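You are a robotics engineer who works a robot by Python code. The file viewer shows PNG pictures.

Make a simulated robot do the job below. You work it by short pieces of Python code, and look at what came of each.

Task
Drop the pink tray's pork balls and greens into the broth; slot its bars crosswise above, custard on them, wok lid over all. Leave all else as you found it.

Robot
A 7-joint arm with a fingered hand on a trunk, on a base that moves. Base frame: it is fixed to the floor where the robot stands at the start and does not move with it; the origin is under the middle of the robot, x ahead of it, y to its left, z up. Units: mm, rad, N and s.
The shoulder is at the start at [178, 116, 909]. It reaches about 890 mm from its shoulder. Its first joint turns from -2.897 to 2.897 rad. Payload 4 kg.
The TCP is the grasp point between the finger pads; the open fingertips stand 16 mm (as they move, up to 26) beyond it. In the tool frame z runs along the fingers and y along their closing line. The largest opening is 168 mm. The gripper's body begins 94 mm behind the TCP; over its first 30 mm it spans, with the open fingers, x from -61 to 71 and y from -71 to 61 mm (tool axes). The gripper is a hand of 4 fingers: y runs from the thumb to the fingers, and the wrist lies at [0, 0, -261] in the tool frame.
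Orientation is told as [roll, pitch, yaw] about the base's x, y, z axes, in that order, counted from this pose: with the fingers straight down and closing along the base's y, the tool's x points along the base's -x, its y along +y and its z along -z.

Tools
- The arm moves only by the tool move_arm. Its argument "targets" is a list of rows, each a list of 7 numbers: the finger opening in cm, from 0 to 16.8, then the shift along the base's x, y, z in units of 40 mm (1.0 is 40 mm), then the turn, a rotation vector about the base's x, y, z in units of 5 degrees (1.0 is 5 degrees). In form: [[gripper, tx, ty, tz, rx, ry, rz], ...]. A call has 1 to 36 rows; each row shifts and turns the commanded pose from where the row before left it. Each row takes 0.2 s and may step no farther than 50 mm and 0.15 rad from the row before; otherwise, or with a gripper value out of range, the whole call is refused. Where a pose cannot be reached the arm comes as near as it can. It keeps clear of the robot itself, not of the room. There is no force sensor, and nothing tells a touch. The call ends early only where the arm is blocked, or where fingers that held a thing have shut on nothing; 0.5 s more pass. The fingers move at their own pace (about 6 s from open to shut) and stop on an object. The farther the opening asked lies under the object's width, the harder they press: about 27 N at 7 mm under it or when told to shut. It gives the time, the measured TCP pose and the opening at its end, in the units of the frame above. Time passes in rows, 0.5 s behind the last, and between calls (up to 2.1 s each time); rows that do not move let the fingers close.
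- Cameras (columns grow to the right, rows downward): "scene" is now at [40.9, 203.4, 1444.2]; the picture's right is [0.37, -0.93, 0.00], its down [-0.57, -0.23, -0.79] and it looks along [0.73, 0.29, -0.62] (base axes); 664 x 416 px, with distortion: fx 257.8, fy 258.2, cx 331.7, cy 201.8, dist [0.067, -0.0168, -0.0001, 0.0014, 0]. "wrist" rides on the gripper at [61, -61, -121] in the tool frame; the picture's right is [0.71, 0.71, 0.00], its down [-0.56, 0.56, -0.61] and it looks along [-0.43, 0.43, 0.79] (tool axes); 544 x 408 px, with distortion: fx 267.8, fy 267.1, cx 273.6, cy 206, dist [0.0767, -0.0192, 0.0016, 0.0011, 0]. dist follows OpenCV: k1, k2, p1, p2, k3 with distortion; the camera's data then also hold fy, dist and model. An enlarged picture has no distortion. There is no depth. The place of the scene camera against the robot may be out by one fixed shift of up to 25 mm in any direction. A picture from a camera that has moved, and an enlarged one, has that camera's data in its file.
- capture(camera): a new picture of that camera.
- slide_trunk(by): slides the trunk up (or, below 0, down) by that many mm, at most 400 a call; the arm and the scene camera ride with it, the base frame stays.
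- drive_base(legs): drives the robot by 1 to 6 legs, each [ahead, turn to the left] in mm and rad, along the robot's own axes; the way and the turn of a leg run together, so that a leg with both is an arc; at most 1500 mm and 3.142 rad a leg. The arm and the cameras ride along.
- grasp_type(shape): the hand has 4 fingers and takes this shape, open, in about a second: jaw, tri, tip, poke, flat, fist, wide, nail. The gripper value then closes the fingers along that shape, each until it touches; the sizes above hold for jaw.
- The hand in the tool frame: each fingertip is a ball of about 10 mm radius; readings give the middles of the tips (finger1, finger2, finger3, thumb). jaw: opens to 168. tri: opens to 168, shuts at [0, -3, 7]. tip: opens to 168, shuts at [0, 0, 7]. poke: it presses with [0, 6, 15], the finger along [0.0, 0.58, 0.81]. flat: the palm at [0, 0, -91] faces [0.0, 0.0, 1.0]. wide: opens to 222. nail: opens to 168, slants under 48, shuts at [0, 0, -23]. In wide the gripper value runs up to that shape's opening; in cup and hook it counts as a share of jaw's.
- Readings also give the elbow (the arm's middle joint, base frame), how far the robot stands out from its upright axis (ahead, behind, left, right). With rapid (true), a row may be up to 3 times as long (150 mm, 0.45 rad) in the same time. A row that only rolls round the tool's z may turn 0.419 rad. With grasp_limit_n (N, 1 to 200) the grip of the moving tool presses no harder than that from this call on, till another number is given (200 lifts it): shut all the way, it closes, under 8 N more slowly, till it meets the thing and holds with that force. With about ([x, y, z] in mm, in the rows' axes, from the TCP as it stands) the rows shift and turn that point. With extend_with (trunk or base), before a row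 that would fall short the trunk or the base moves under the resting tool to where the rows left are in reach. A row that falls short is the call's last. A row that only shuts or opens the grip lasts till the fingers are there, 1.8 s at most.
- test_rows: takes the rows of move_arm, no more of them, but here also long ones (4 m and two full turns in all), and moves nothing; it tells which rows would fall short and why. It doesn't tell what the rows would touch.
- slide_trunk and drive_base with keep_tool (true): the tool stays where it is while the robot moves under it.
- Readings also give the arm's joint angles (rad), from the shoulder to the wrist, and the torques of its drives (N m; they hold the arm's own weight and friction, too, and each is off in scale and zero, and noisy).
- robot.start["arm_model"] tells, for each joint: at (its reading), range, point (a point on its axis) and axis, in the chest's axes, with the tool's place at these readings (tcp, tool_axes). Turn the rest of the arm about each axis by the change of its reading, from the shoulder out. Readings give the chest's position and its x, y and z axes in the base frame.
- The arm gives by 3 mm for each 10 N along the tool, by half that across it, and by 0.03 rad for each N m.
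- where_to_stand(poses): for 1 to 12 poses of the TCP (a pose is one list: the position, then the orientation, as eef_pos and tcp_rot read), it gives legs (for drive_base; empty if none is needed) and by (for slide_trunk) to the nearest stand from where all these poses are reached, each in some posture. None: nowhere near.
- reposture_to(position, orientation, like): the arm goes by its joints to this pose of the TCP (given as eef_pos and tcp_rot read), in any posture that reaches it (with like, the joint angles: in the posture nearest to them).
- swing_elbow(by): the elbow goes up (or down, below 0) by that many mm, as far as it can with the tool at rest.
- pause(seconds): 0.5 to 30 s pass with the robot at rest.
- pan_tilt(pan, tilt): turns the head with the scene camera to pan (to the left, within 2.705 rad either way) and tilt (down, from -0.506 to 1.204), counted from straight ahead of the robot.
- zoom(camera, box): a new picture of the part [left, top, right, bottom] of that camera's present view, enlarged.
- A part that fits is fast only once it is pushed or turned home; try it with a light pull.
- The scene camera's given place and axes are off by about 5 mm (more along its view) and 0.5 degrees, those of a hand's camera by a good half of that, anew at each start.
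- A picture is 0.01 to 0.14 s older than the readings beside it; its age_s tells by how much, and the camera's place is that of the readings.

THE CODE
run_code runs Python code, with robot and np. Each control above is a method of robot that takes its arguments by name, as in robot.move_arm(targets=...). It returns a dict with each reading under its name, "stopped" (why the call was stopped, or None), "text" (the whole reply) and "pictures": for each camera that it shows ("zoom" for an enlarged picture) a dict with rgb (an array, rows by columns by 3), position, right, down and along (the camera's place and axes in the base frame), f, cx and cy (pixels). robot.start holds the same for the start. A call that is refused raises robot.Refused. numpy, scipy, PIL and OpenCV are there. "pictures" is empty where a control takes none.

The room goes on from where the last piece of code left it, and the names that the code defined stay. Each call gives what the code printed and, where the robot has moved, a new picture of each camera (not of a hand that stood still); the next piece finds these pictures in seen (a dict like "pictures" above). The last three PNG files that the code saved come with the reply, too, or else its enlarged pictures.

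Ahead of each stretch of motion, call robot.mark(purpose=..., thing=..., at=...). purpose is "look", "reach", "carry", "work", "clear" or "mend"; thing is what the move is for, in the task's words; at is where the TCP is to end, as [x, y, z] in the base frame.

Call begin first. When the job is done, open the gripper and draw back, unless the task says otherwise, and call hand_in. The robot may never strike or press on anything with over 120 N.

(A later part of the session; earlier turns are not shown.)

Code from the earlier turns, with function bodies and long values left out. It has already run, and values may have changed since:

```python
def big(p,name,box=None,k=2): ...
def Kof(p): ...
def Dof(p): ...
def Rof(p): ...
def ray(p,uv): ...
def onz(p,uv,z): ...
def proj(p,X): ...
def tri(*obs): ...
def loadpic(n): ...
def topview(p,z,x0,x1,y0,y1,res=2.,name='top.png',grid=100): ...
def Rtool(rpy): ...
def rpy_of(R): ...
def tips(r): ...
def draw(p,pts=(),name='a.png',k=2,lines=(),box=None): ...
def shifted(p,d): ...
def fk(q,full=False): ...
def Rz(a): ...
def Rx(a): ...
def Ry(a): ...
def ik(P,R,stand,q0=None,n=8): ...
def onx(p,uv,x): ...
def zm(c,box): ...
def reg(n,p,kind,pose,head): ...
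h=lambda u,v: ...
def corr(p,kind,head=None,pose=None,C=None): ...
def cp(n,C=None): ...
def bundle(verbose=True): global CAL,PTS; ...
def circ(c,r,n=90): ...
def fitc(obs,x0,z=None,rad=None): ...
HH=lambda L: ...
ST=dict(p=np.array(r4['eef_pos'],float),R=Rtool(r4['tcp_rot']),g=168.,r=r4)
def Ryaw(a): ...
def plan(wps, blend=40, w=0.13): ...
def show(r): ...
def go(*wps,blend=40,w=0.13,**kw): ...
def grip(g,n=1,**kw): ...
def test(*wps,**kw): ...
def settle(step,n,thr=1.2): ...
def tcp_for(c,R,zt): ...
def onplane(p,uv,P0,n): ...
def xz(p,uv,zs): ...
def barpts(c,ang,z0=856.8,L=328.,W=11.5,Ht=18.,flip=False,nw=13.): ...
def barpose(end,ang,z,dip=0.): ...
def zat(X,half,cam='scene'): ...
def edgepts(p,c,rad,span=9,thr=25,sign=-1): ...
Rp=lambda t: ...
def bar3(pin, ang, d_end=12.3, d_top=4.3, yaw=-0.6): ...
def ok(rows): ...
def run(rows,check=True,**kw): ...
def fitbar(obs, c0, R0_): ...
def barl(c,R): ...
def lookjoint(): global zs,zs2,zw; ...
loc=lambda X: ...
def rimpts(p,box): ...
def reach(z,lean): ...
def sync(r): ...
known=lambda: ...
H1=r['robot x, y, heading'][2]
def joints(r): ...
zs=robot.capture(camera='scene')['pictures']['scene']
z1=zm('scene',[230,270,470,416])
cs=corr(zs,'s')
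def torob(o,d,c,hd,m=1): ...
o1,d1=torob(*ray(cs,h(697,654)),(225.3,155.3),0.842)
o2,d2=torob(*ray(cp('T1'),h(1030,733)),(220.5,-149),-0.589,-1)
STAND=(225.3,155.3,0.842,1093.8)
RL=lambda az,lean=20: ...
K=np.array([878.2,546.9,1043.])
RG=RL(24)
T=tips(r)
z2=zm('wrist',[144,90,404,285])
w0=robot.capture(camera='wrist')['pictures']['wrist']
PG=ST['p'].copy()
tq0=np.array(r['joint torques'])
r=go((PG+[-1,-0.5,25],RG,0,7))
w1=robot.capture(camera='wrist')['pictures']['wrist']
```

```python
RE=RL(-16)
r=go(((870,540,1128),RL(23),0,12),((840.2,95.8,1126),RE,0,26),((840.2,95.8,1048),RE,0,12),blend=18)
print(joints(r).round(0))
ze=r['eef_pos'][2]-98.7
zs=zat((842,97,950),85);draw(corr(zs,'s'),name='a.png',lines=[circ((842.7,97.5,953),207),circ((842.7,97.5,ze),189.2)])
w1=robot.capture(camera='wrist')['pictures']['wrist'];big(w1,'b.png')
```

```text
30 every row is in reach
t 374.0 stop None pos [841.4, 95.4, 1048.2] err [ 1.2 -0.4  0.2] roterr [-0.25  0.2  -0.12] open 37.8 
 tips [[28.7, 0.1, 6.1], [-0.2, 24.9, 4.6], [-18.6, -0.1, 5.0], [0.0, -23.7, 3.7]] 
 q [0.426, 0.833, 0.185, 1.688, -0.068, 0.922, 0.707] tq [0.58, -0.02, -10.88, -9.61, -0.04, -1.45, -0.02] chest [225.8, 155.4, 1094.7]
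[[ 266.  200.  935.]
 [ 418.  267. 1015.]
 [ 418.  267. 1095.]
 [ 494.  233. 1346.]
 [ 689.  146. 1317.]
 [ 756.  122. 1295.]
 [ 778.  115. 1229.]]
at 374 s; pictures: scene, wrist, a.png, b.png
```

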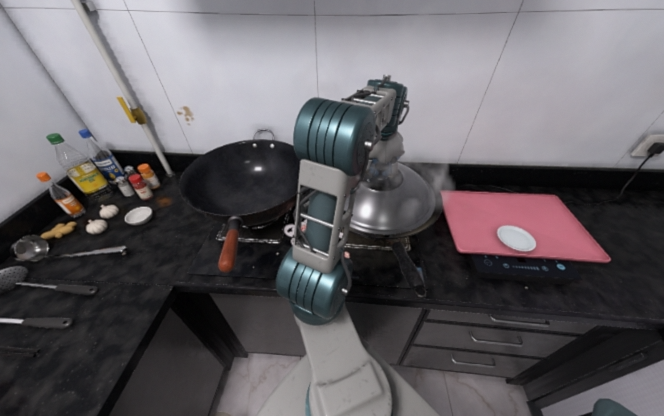

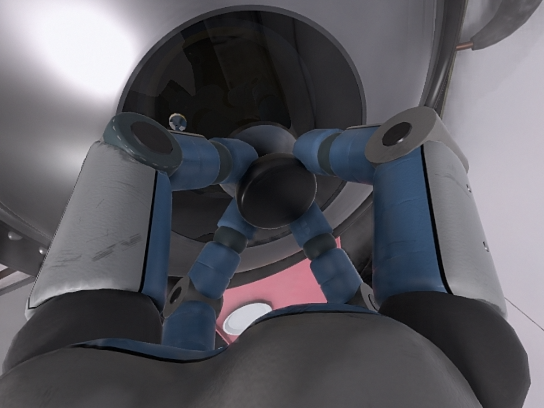

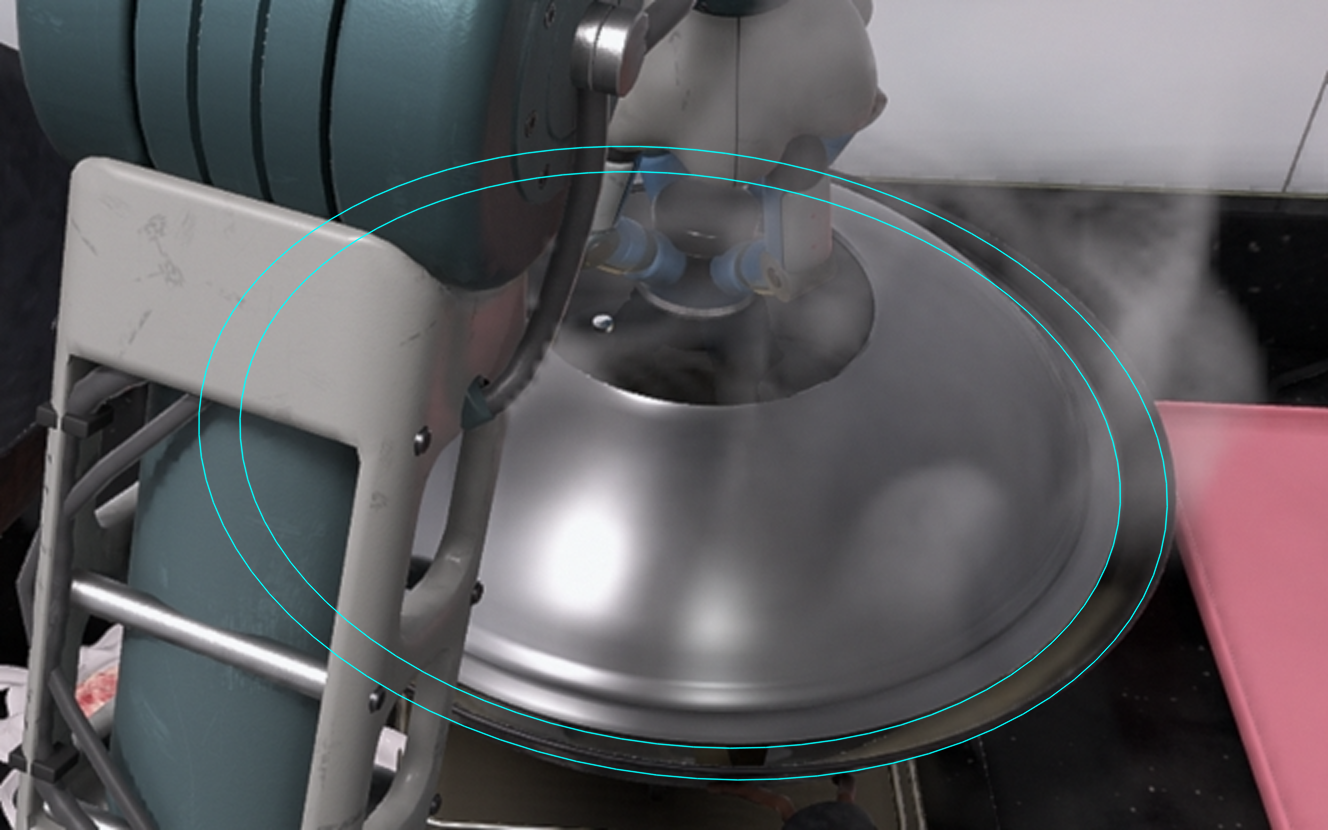

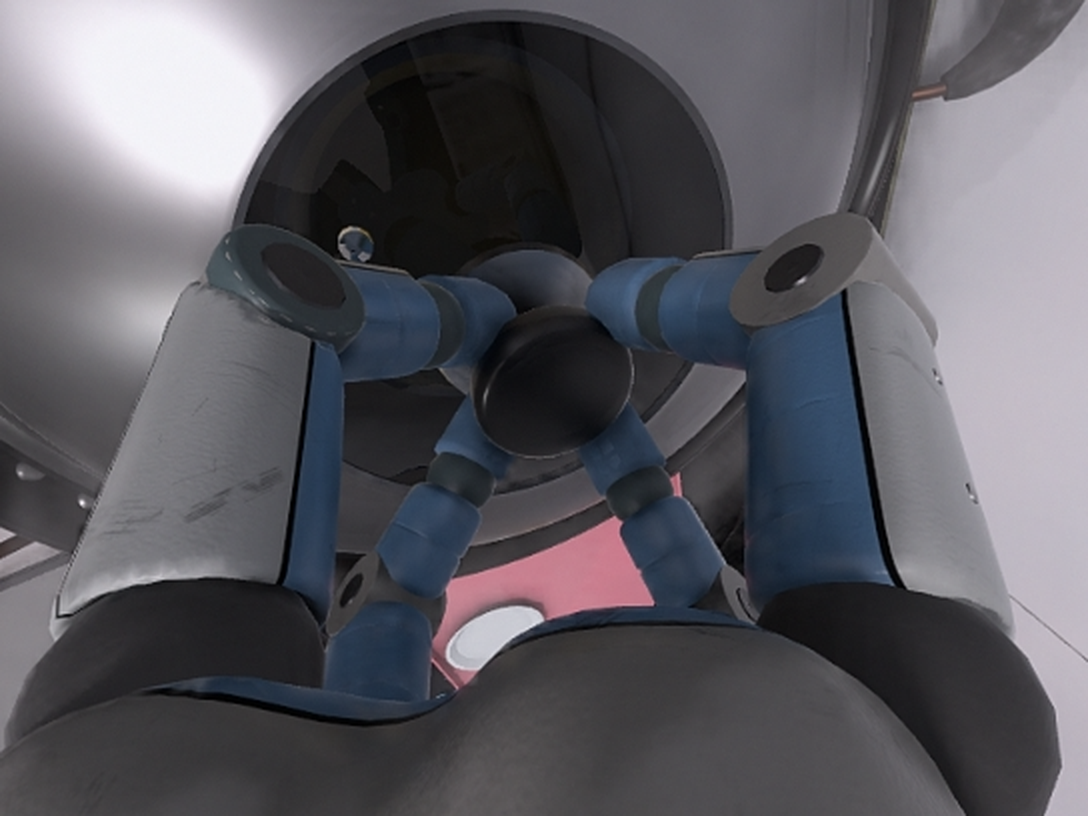

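```python
tq0=np.array(r['joint torques'])
r=go(((838.9,94.6,1029),RE,0,5));print(np.array(r['joint torques'])-tq0)
ze=r['eef_pos'][2]-98.7
zs=zat((842,97,950),85);big(zs,'a.png')
w1=robot.capture(camera='wrist')['pictures']['wrist'];big(w1,'b.png')
```

```text
6 every row is in reach
t 375.7 stop None pos [839.3, 94.5, 1034.0] err [ 0.4 -0.1  5. ] roterr [-0.46  0.21 -0.05] open 37.8 
 tips [[29.2, -0.4, 6.2], [-0.2, 24.9, 4.6], [-18.6, -0.1, 5.0], [0.0, -23.7, 3.7]] 
 q [0.422, 0.845, 0.197, 1.726, -0.072, 0.873, 0.7] tq [1.38, 1.12, -7.55, -5.65, 0.39, 0.56, 0.04] chest [225.6, 155.6, 1094.8]
[0.8  1.14 3.33 3.96 0.43 2.01 0.06]
at 376 s; pictures: scene, wrist, a.png, b.png
```

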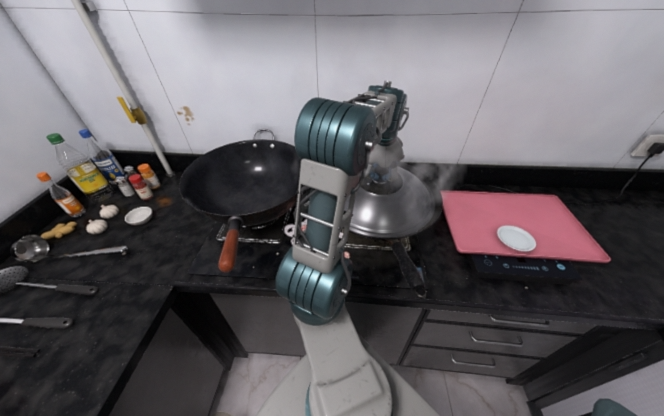

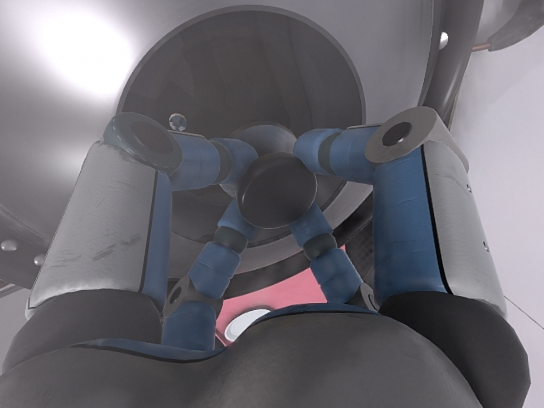

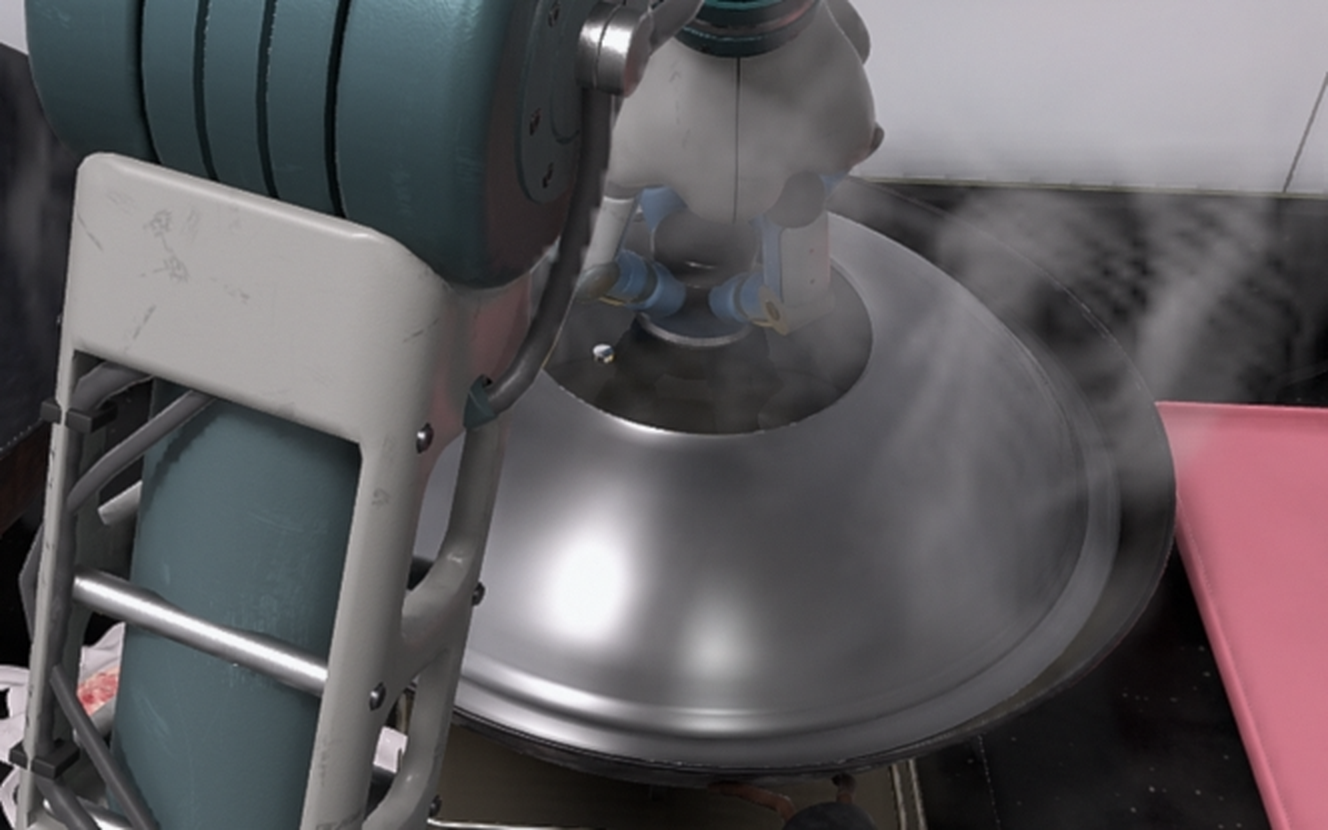

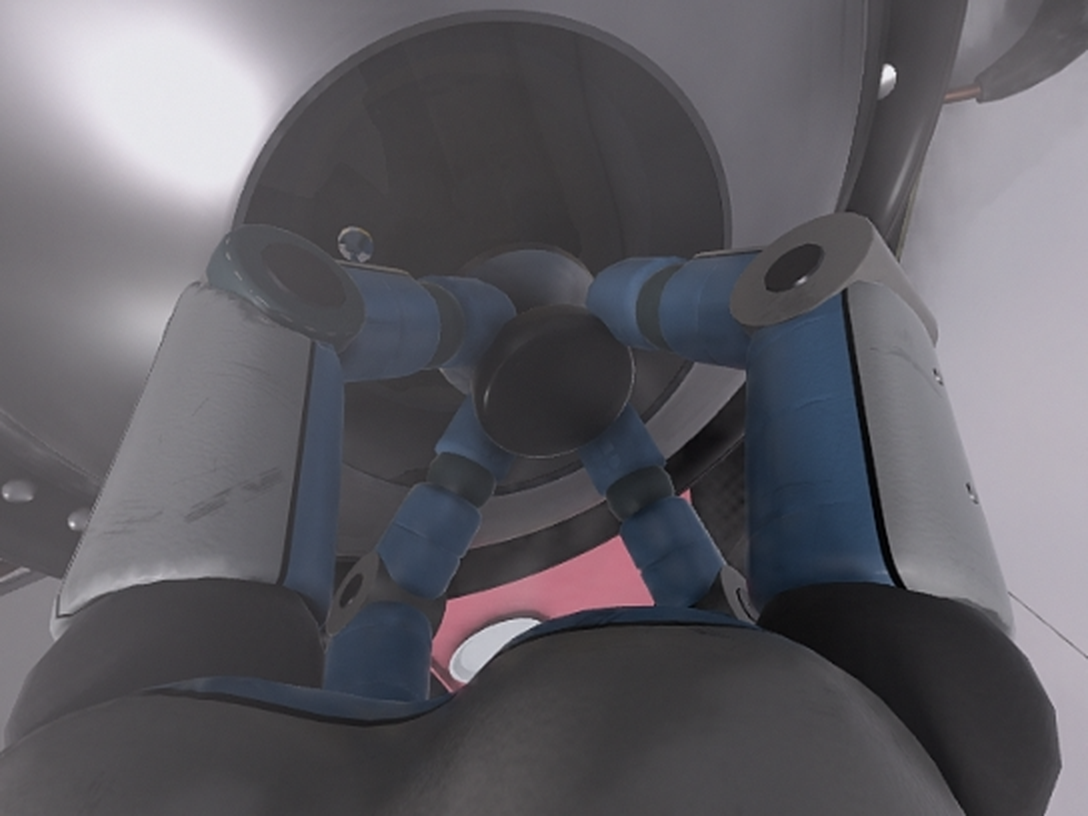

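```python
robot.mark(purpose='clear',thing='wok lid',at=[760,300,1115])
r=run([[0,0,0,3.5/40,0,0,0],[7.2,0,0,0,0,0,0]])
w1=robot.capture(camera='wrist')['pictures']['wrist'];reg('W0',w1,'w',None,H1);big(w1,'c.png')
P=ST['p'].copy()
r=go((P+[-4,1,36],RE,72,10),((820,120,1105),RL(-14),110,16),((760,300,1115),RL(5),110,26),blend=25,grasp_limit_n=200)
print(joints(r).round(0))
zs=zat((842,97,950),85);big(zs,'a.png');reg('W1',zs,'s',None,H1)
w2=robot.capture(camera='wrist')['pictures']['wrist'];big(w2,'b.png');reg('W2',w2,'w',None,H1)
```

```text
2 every row is in reach
t 377.1 stop None pos [836.1, 94.1, 1034.4] err [-2.8 -0.5  1.9] roterr [0.1  0.14 0.  ] open 73.1 
 tips [[46.3, -0.3, 7.4], [0.0, 44.8, 7.4], [-45.4, 0.3, 6.8], [0.0, -45.0, 6.8]] 
 q [0.426, 0.85, 0.192, 1.73, -0.084, 0.874, 0.705] tq [0.43, -0.08, -8.23, -6.92, -0.1, -0.78, 0.0] chest [225.3, 155.4, 1094.7]
16 every row is in reach
t 380.8 stop None pos [759.0, 297.5, 1116.1] err [-1.  -2.5  1.1] roterr [-0.19 -0.21  0.09] open 109.6 
 tips [[64.1, 0.2, 7.0], [-0.1, 64.6, 6.9], [-63.9, -0.9, 6.6], [-0.1, -64.4, 6.1]] 
 q [0.115, 0.829, -0.168, 1.855, -0.136, 1.101, 0.726] tq [0.67, -0.05, -5.01, -6.96, -0.07, -0.73, 0.02] chest [225.3, 155.5, 1094.7]
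[[ 265.  200.  935.]
 [ 390.  310. 1015.]
 [ 390.  310. 1095.]
 [ 381.  311. 1359.]
 [ 594.  289. 1371.]
 [ 669.  291. 1362.]
 [ 693.  293. 1296.]]
at 381 s; pictures: scene, wrist, c.png, a.png, b.png
```

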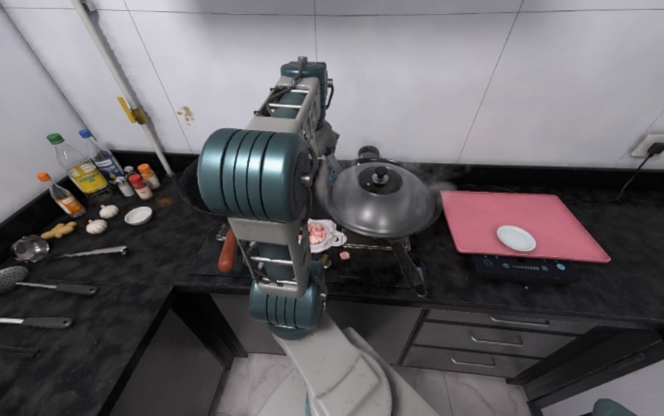

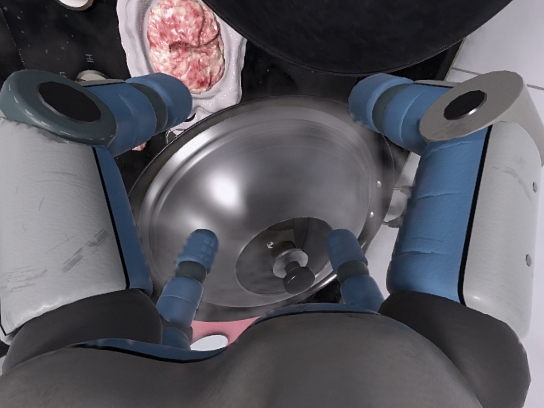

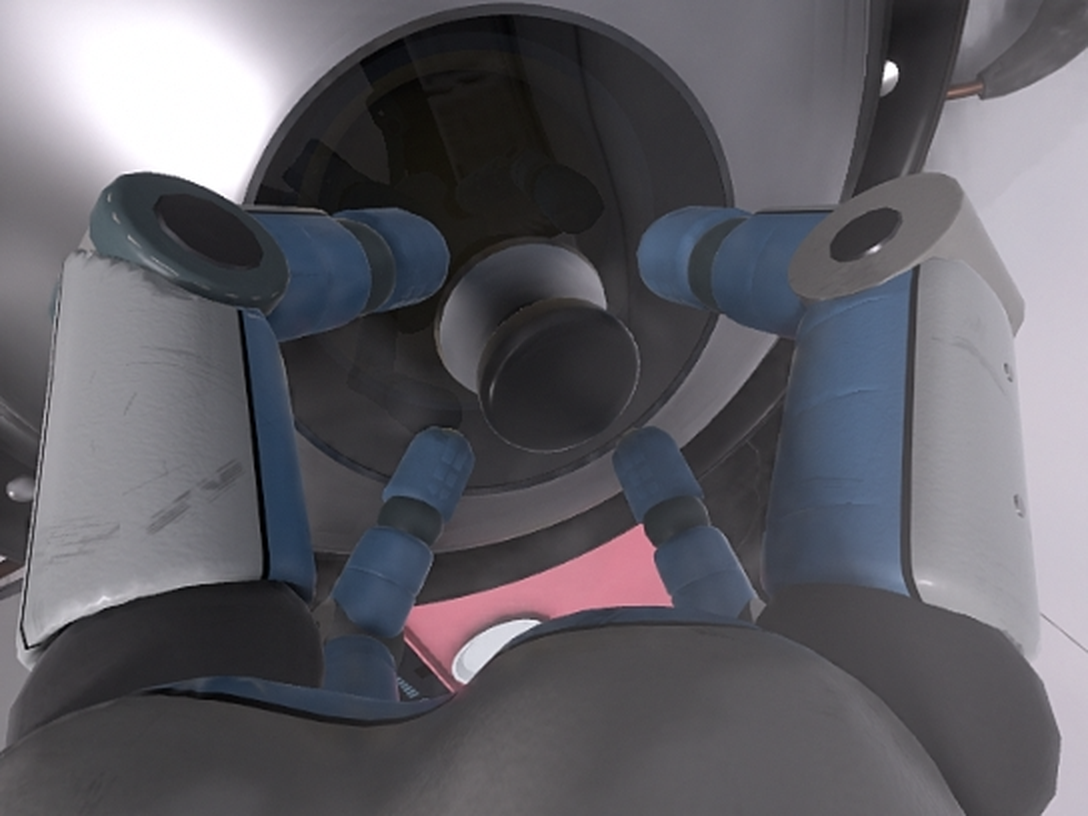

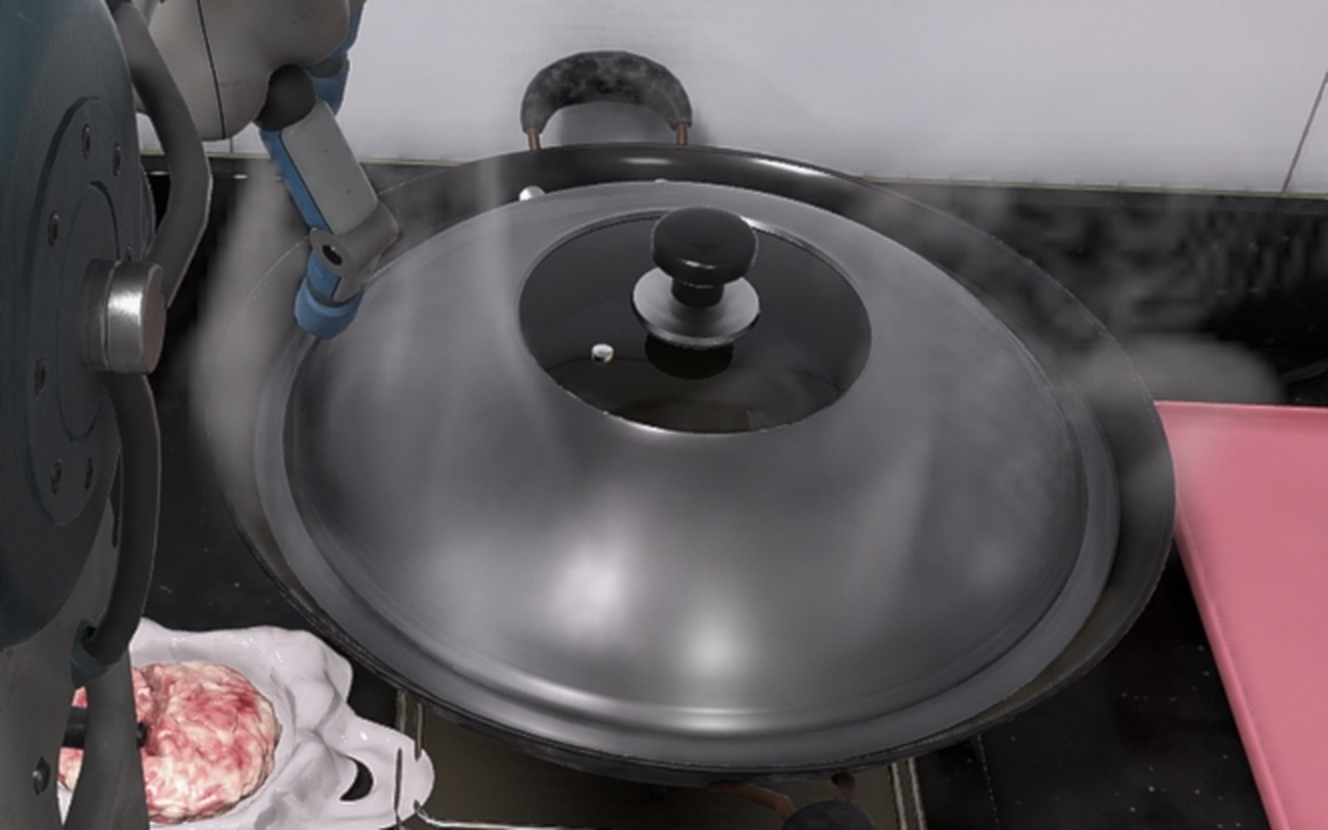

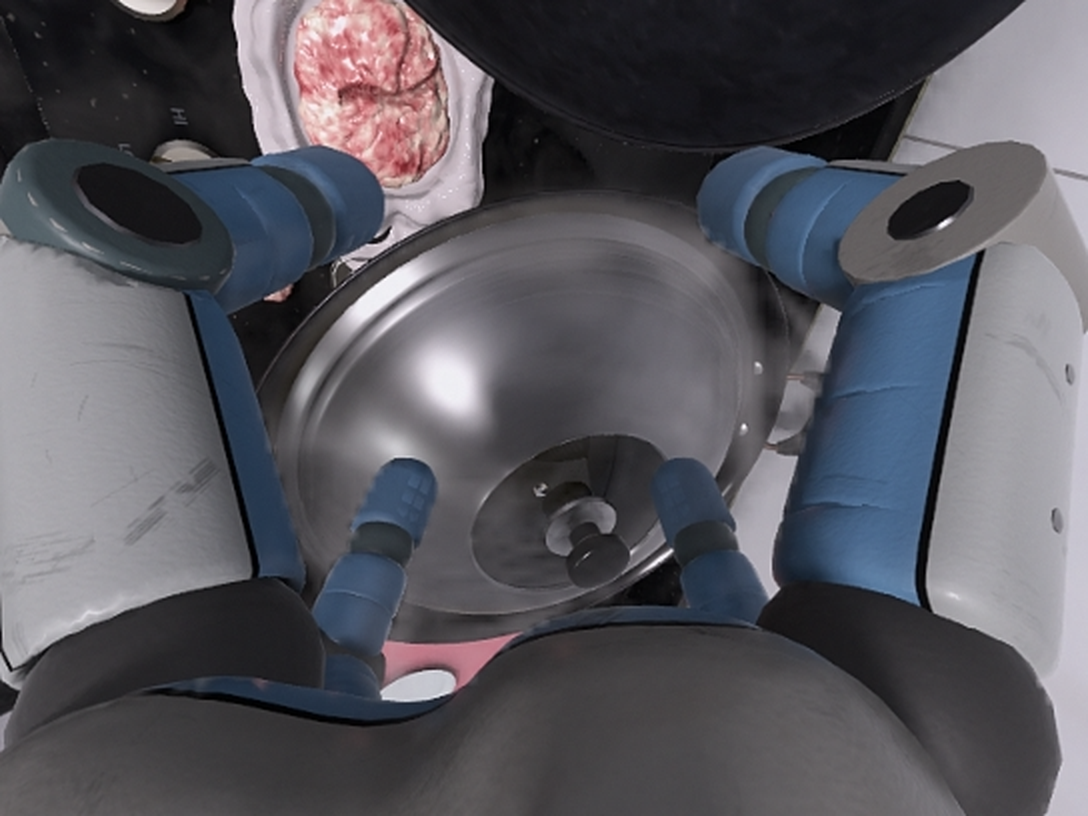

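```python
print('knob',tri((cp('W1'),h(704,246)),(cp('W2'),h(598,561)),(cp('W0'),h(558,378))))
draw(cp('W2'),name='c.png',lines=[circ((842.7,97.5,953),207),circ((841.5,96.5,935),189.2)])
zt=zm('scene',[425,170,625,310]);big(zt,'a.png')
zk=zm('scene',[0,110,260,300]);big(zk,'b.png')
```

```text
knob (array([ 842.395,   95.605, 1037.17 ]), array([3.305, 1.624, 2.075]))
at 381 s; pictures: c.png, a.png, b.png
```

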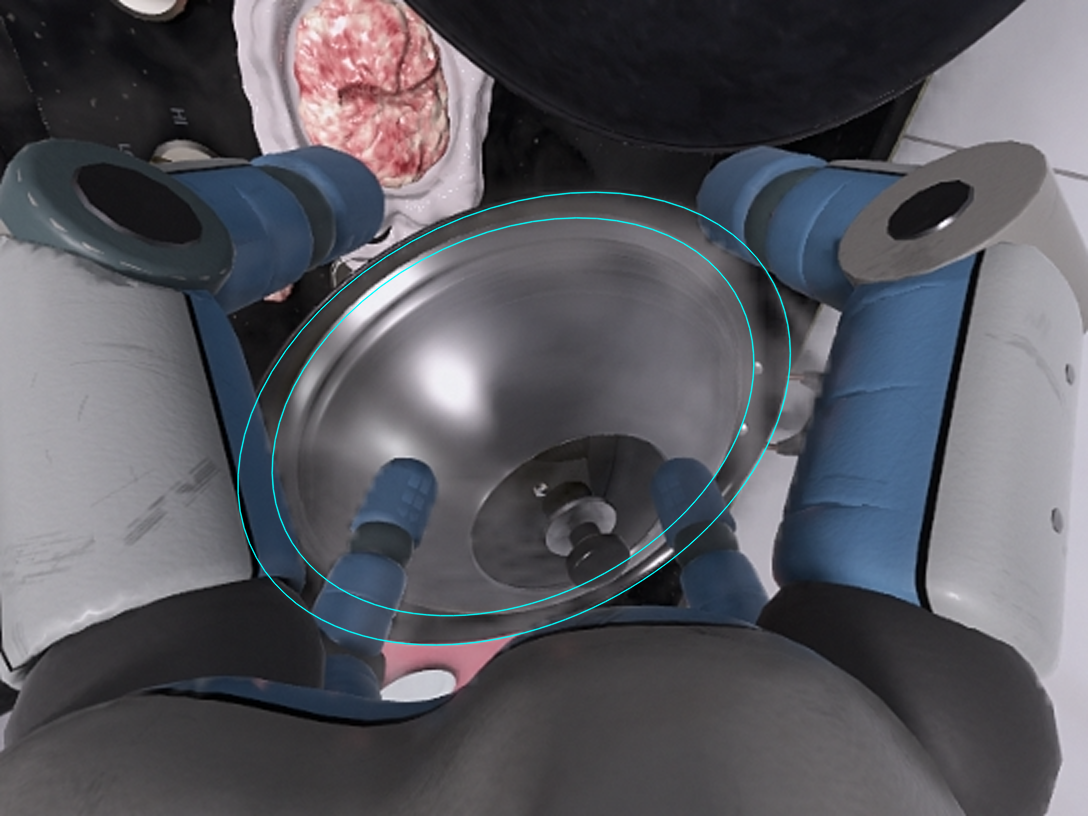

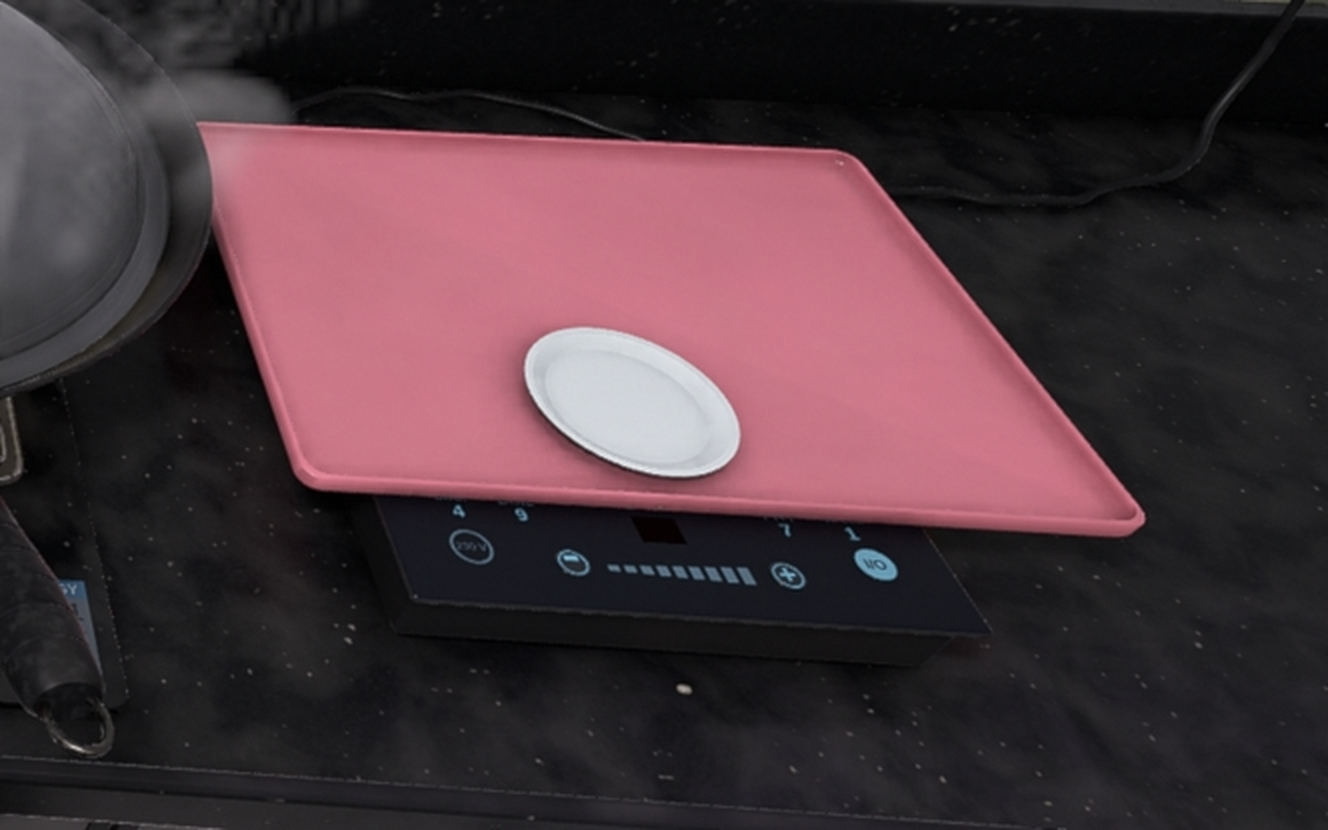

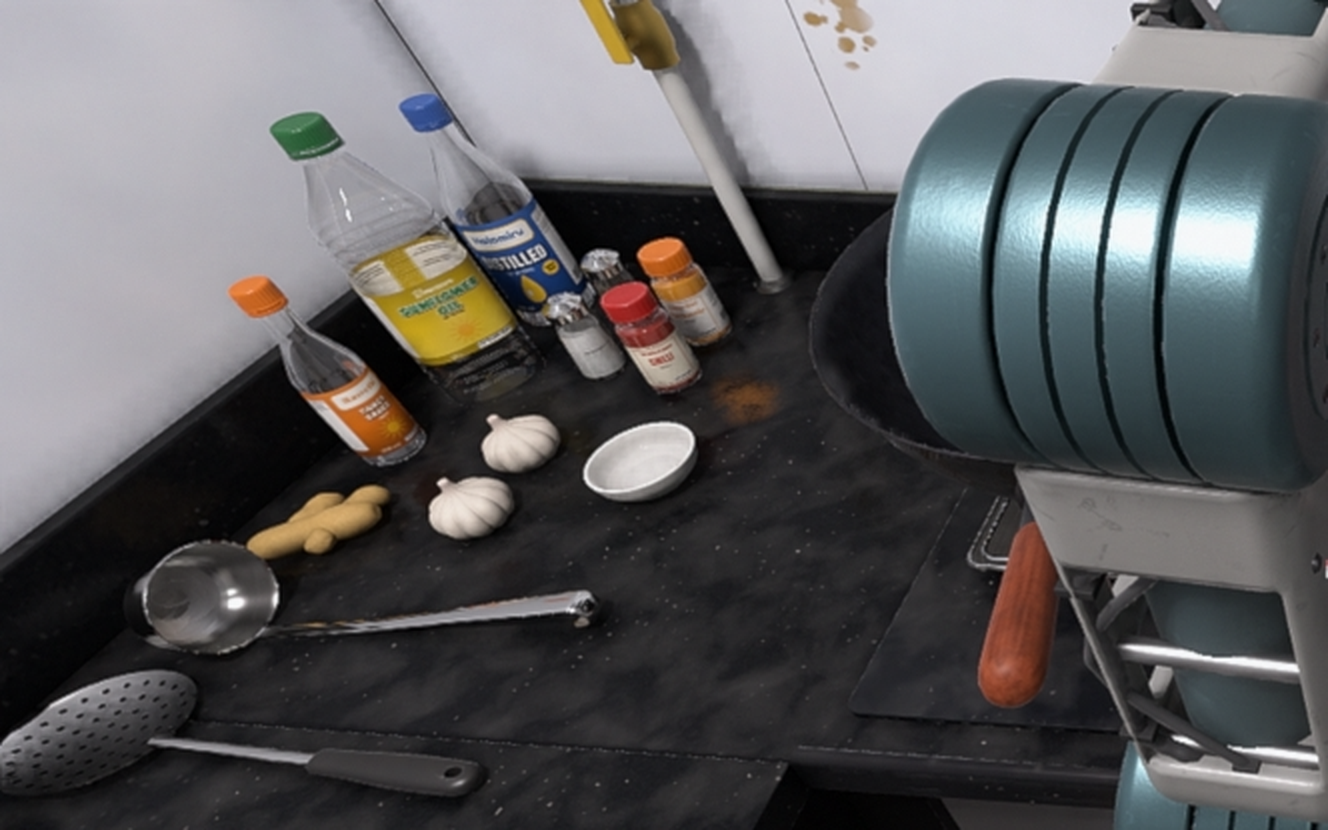

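Request:
hand_in()

```text
Handed in.
```

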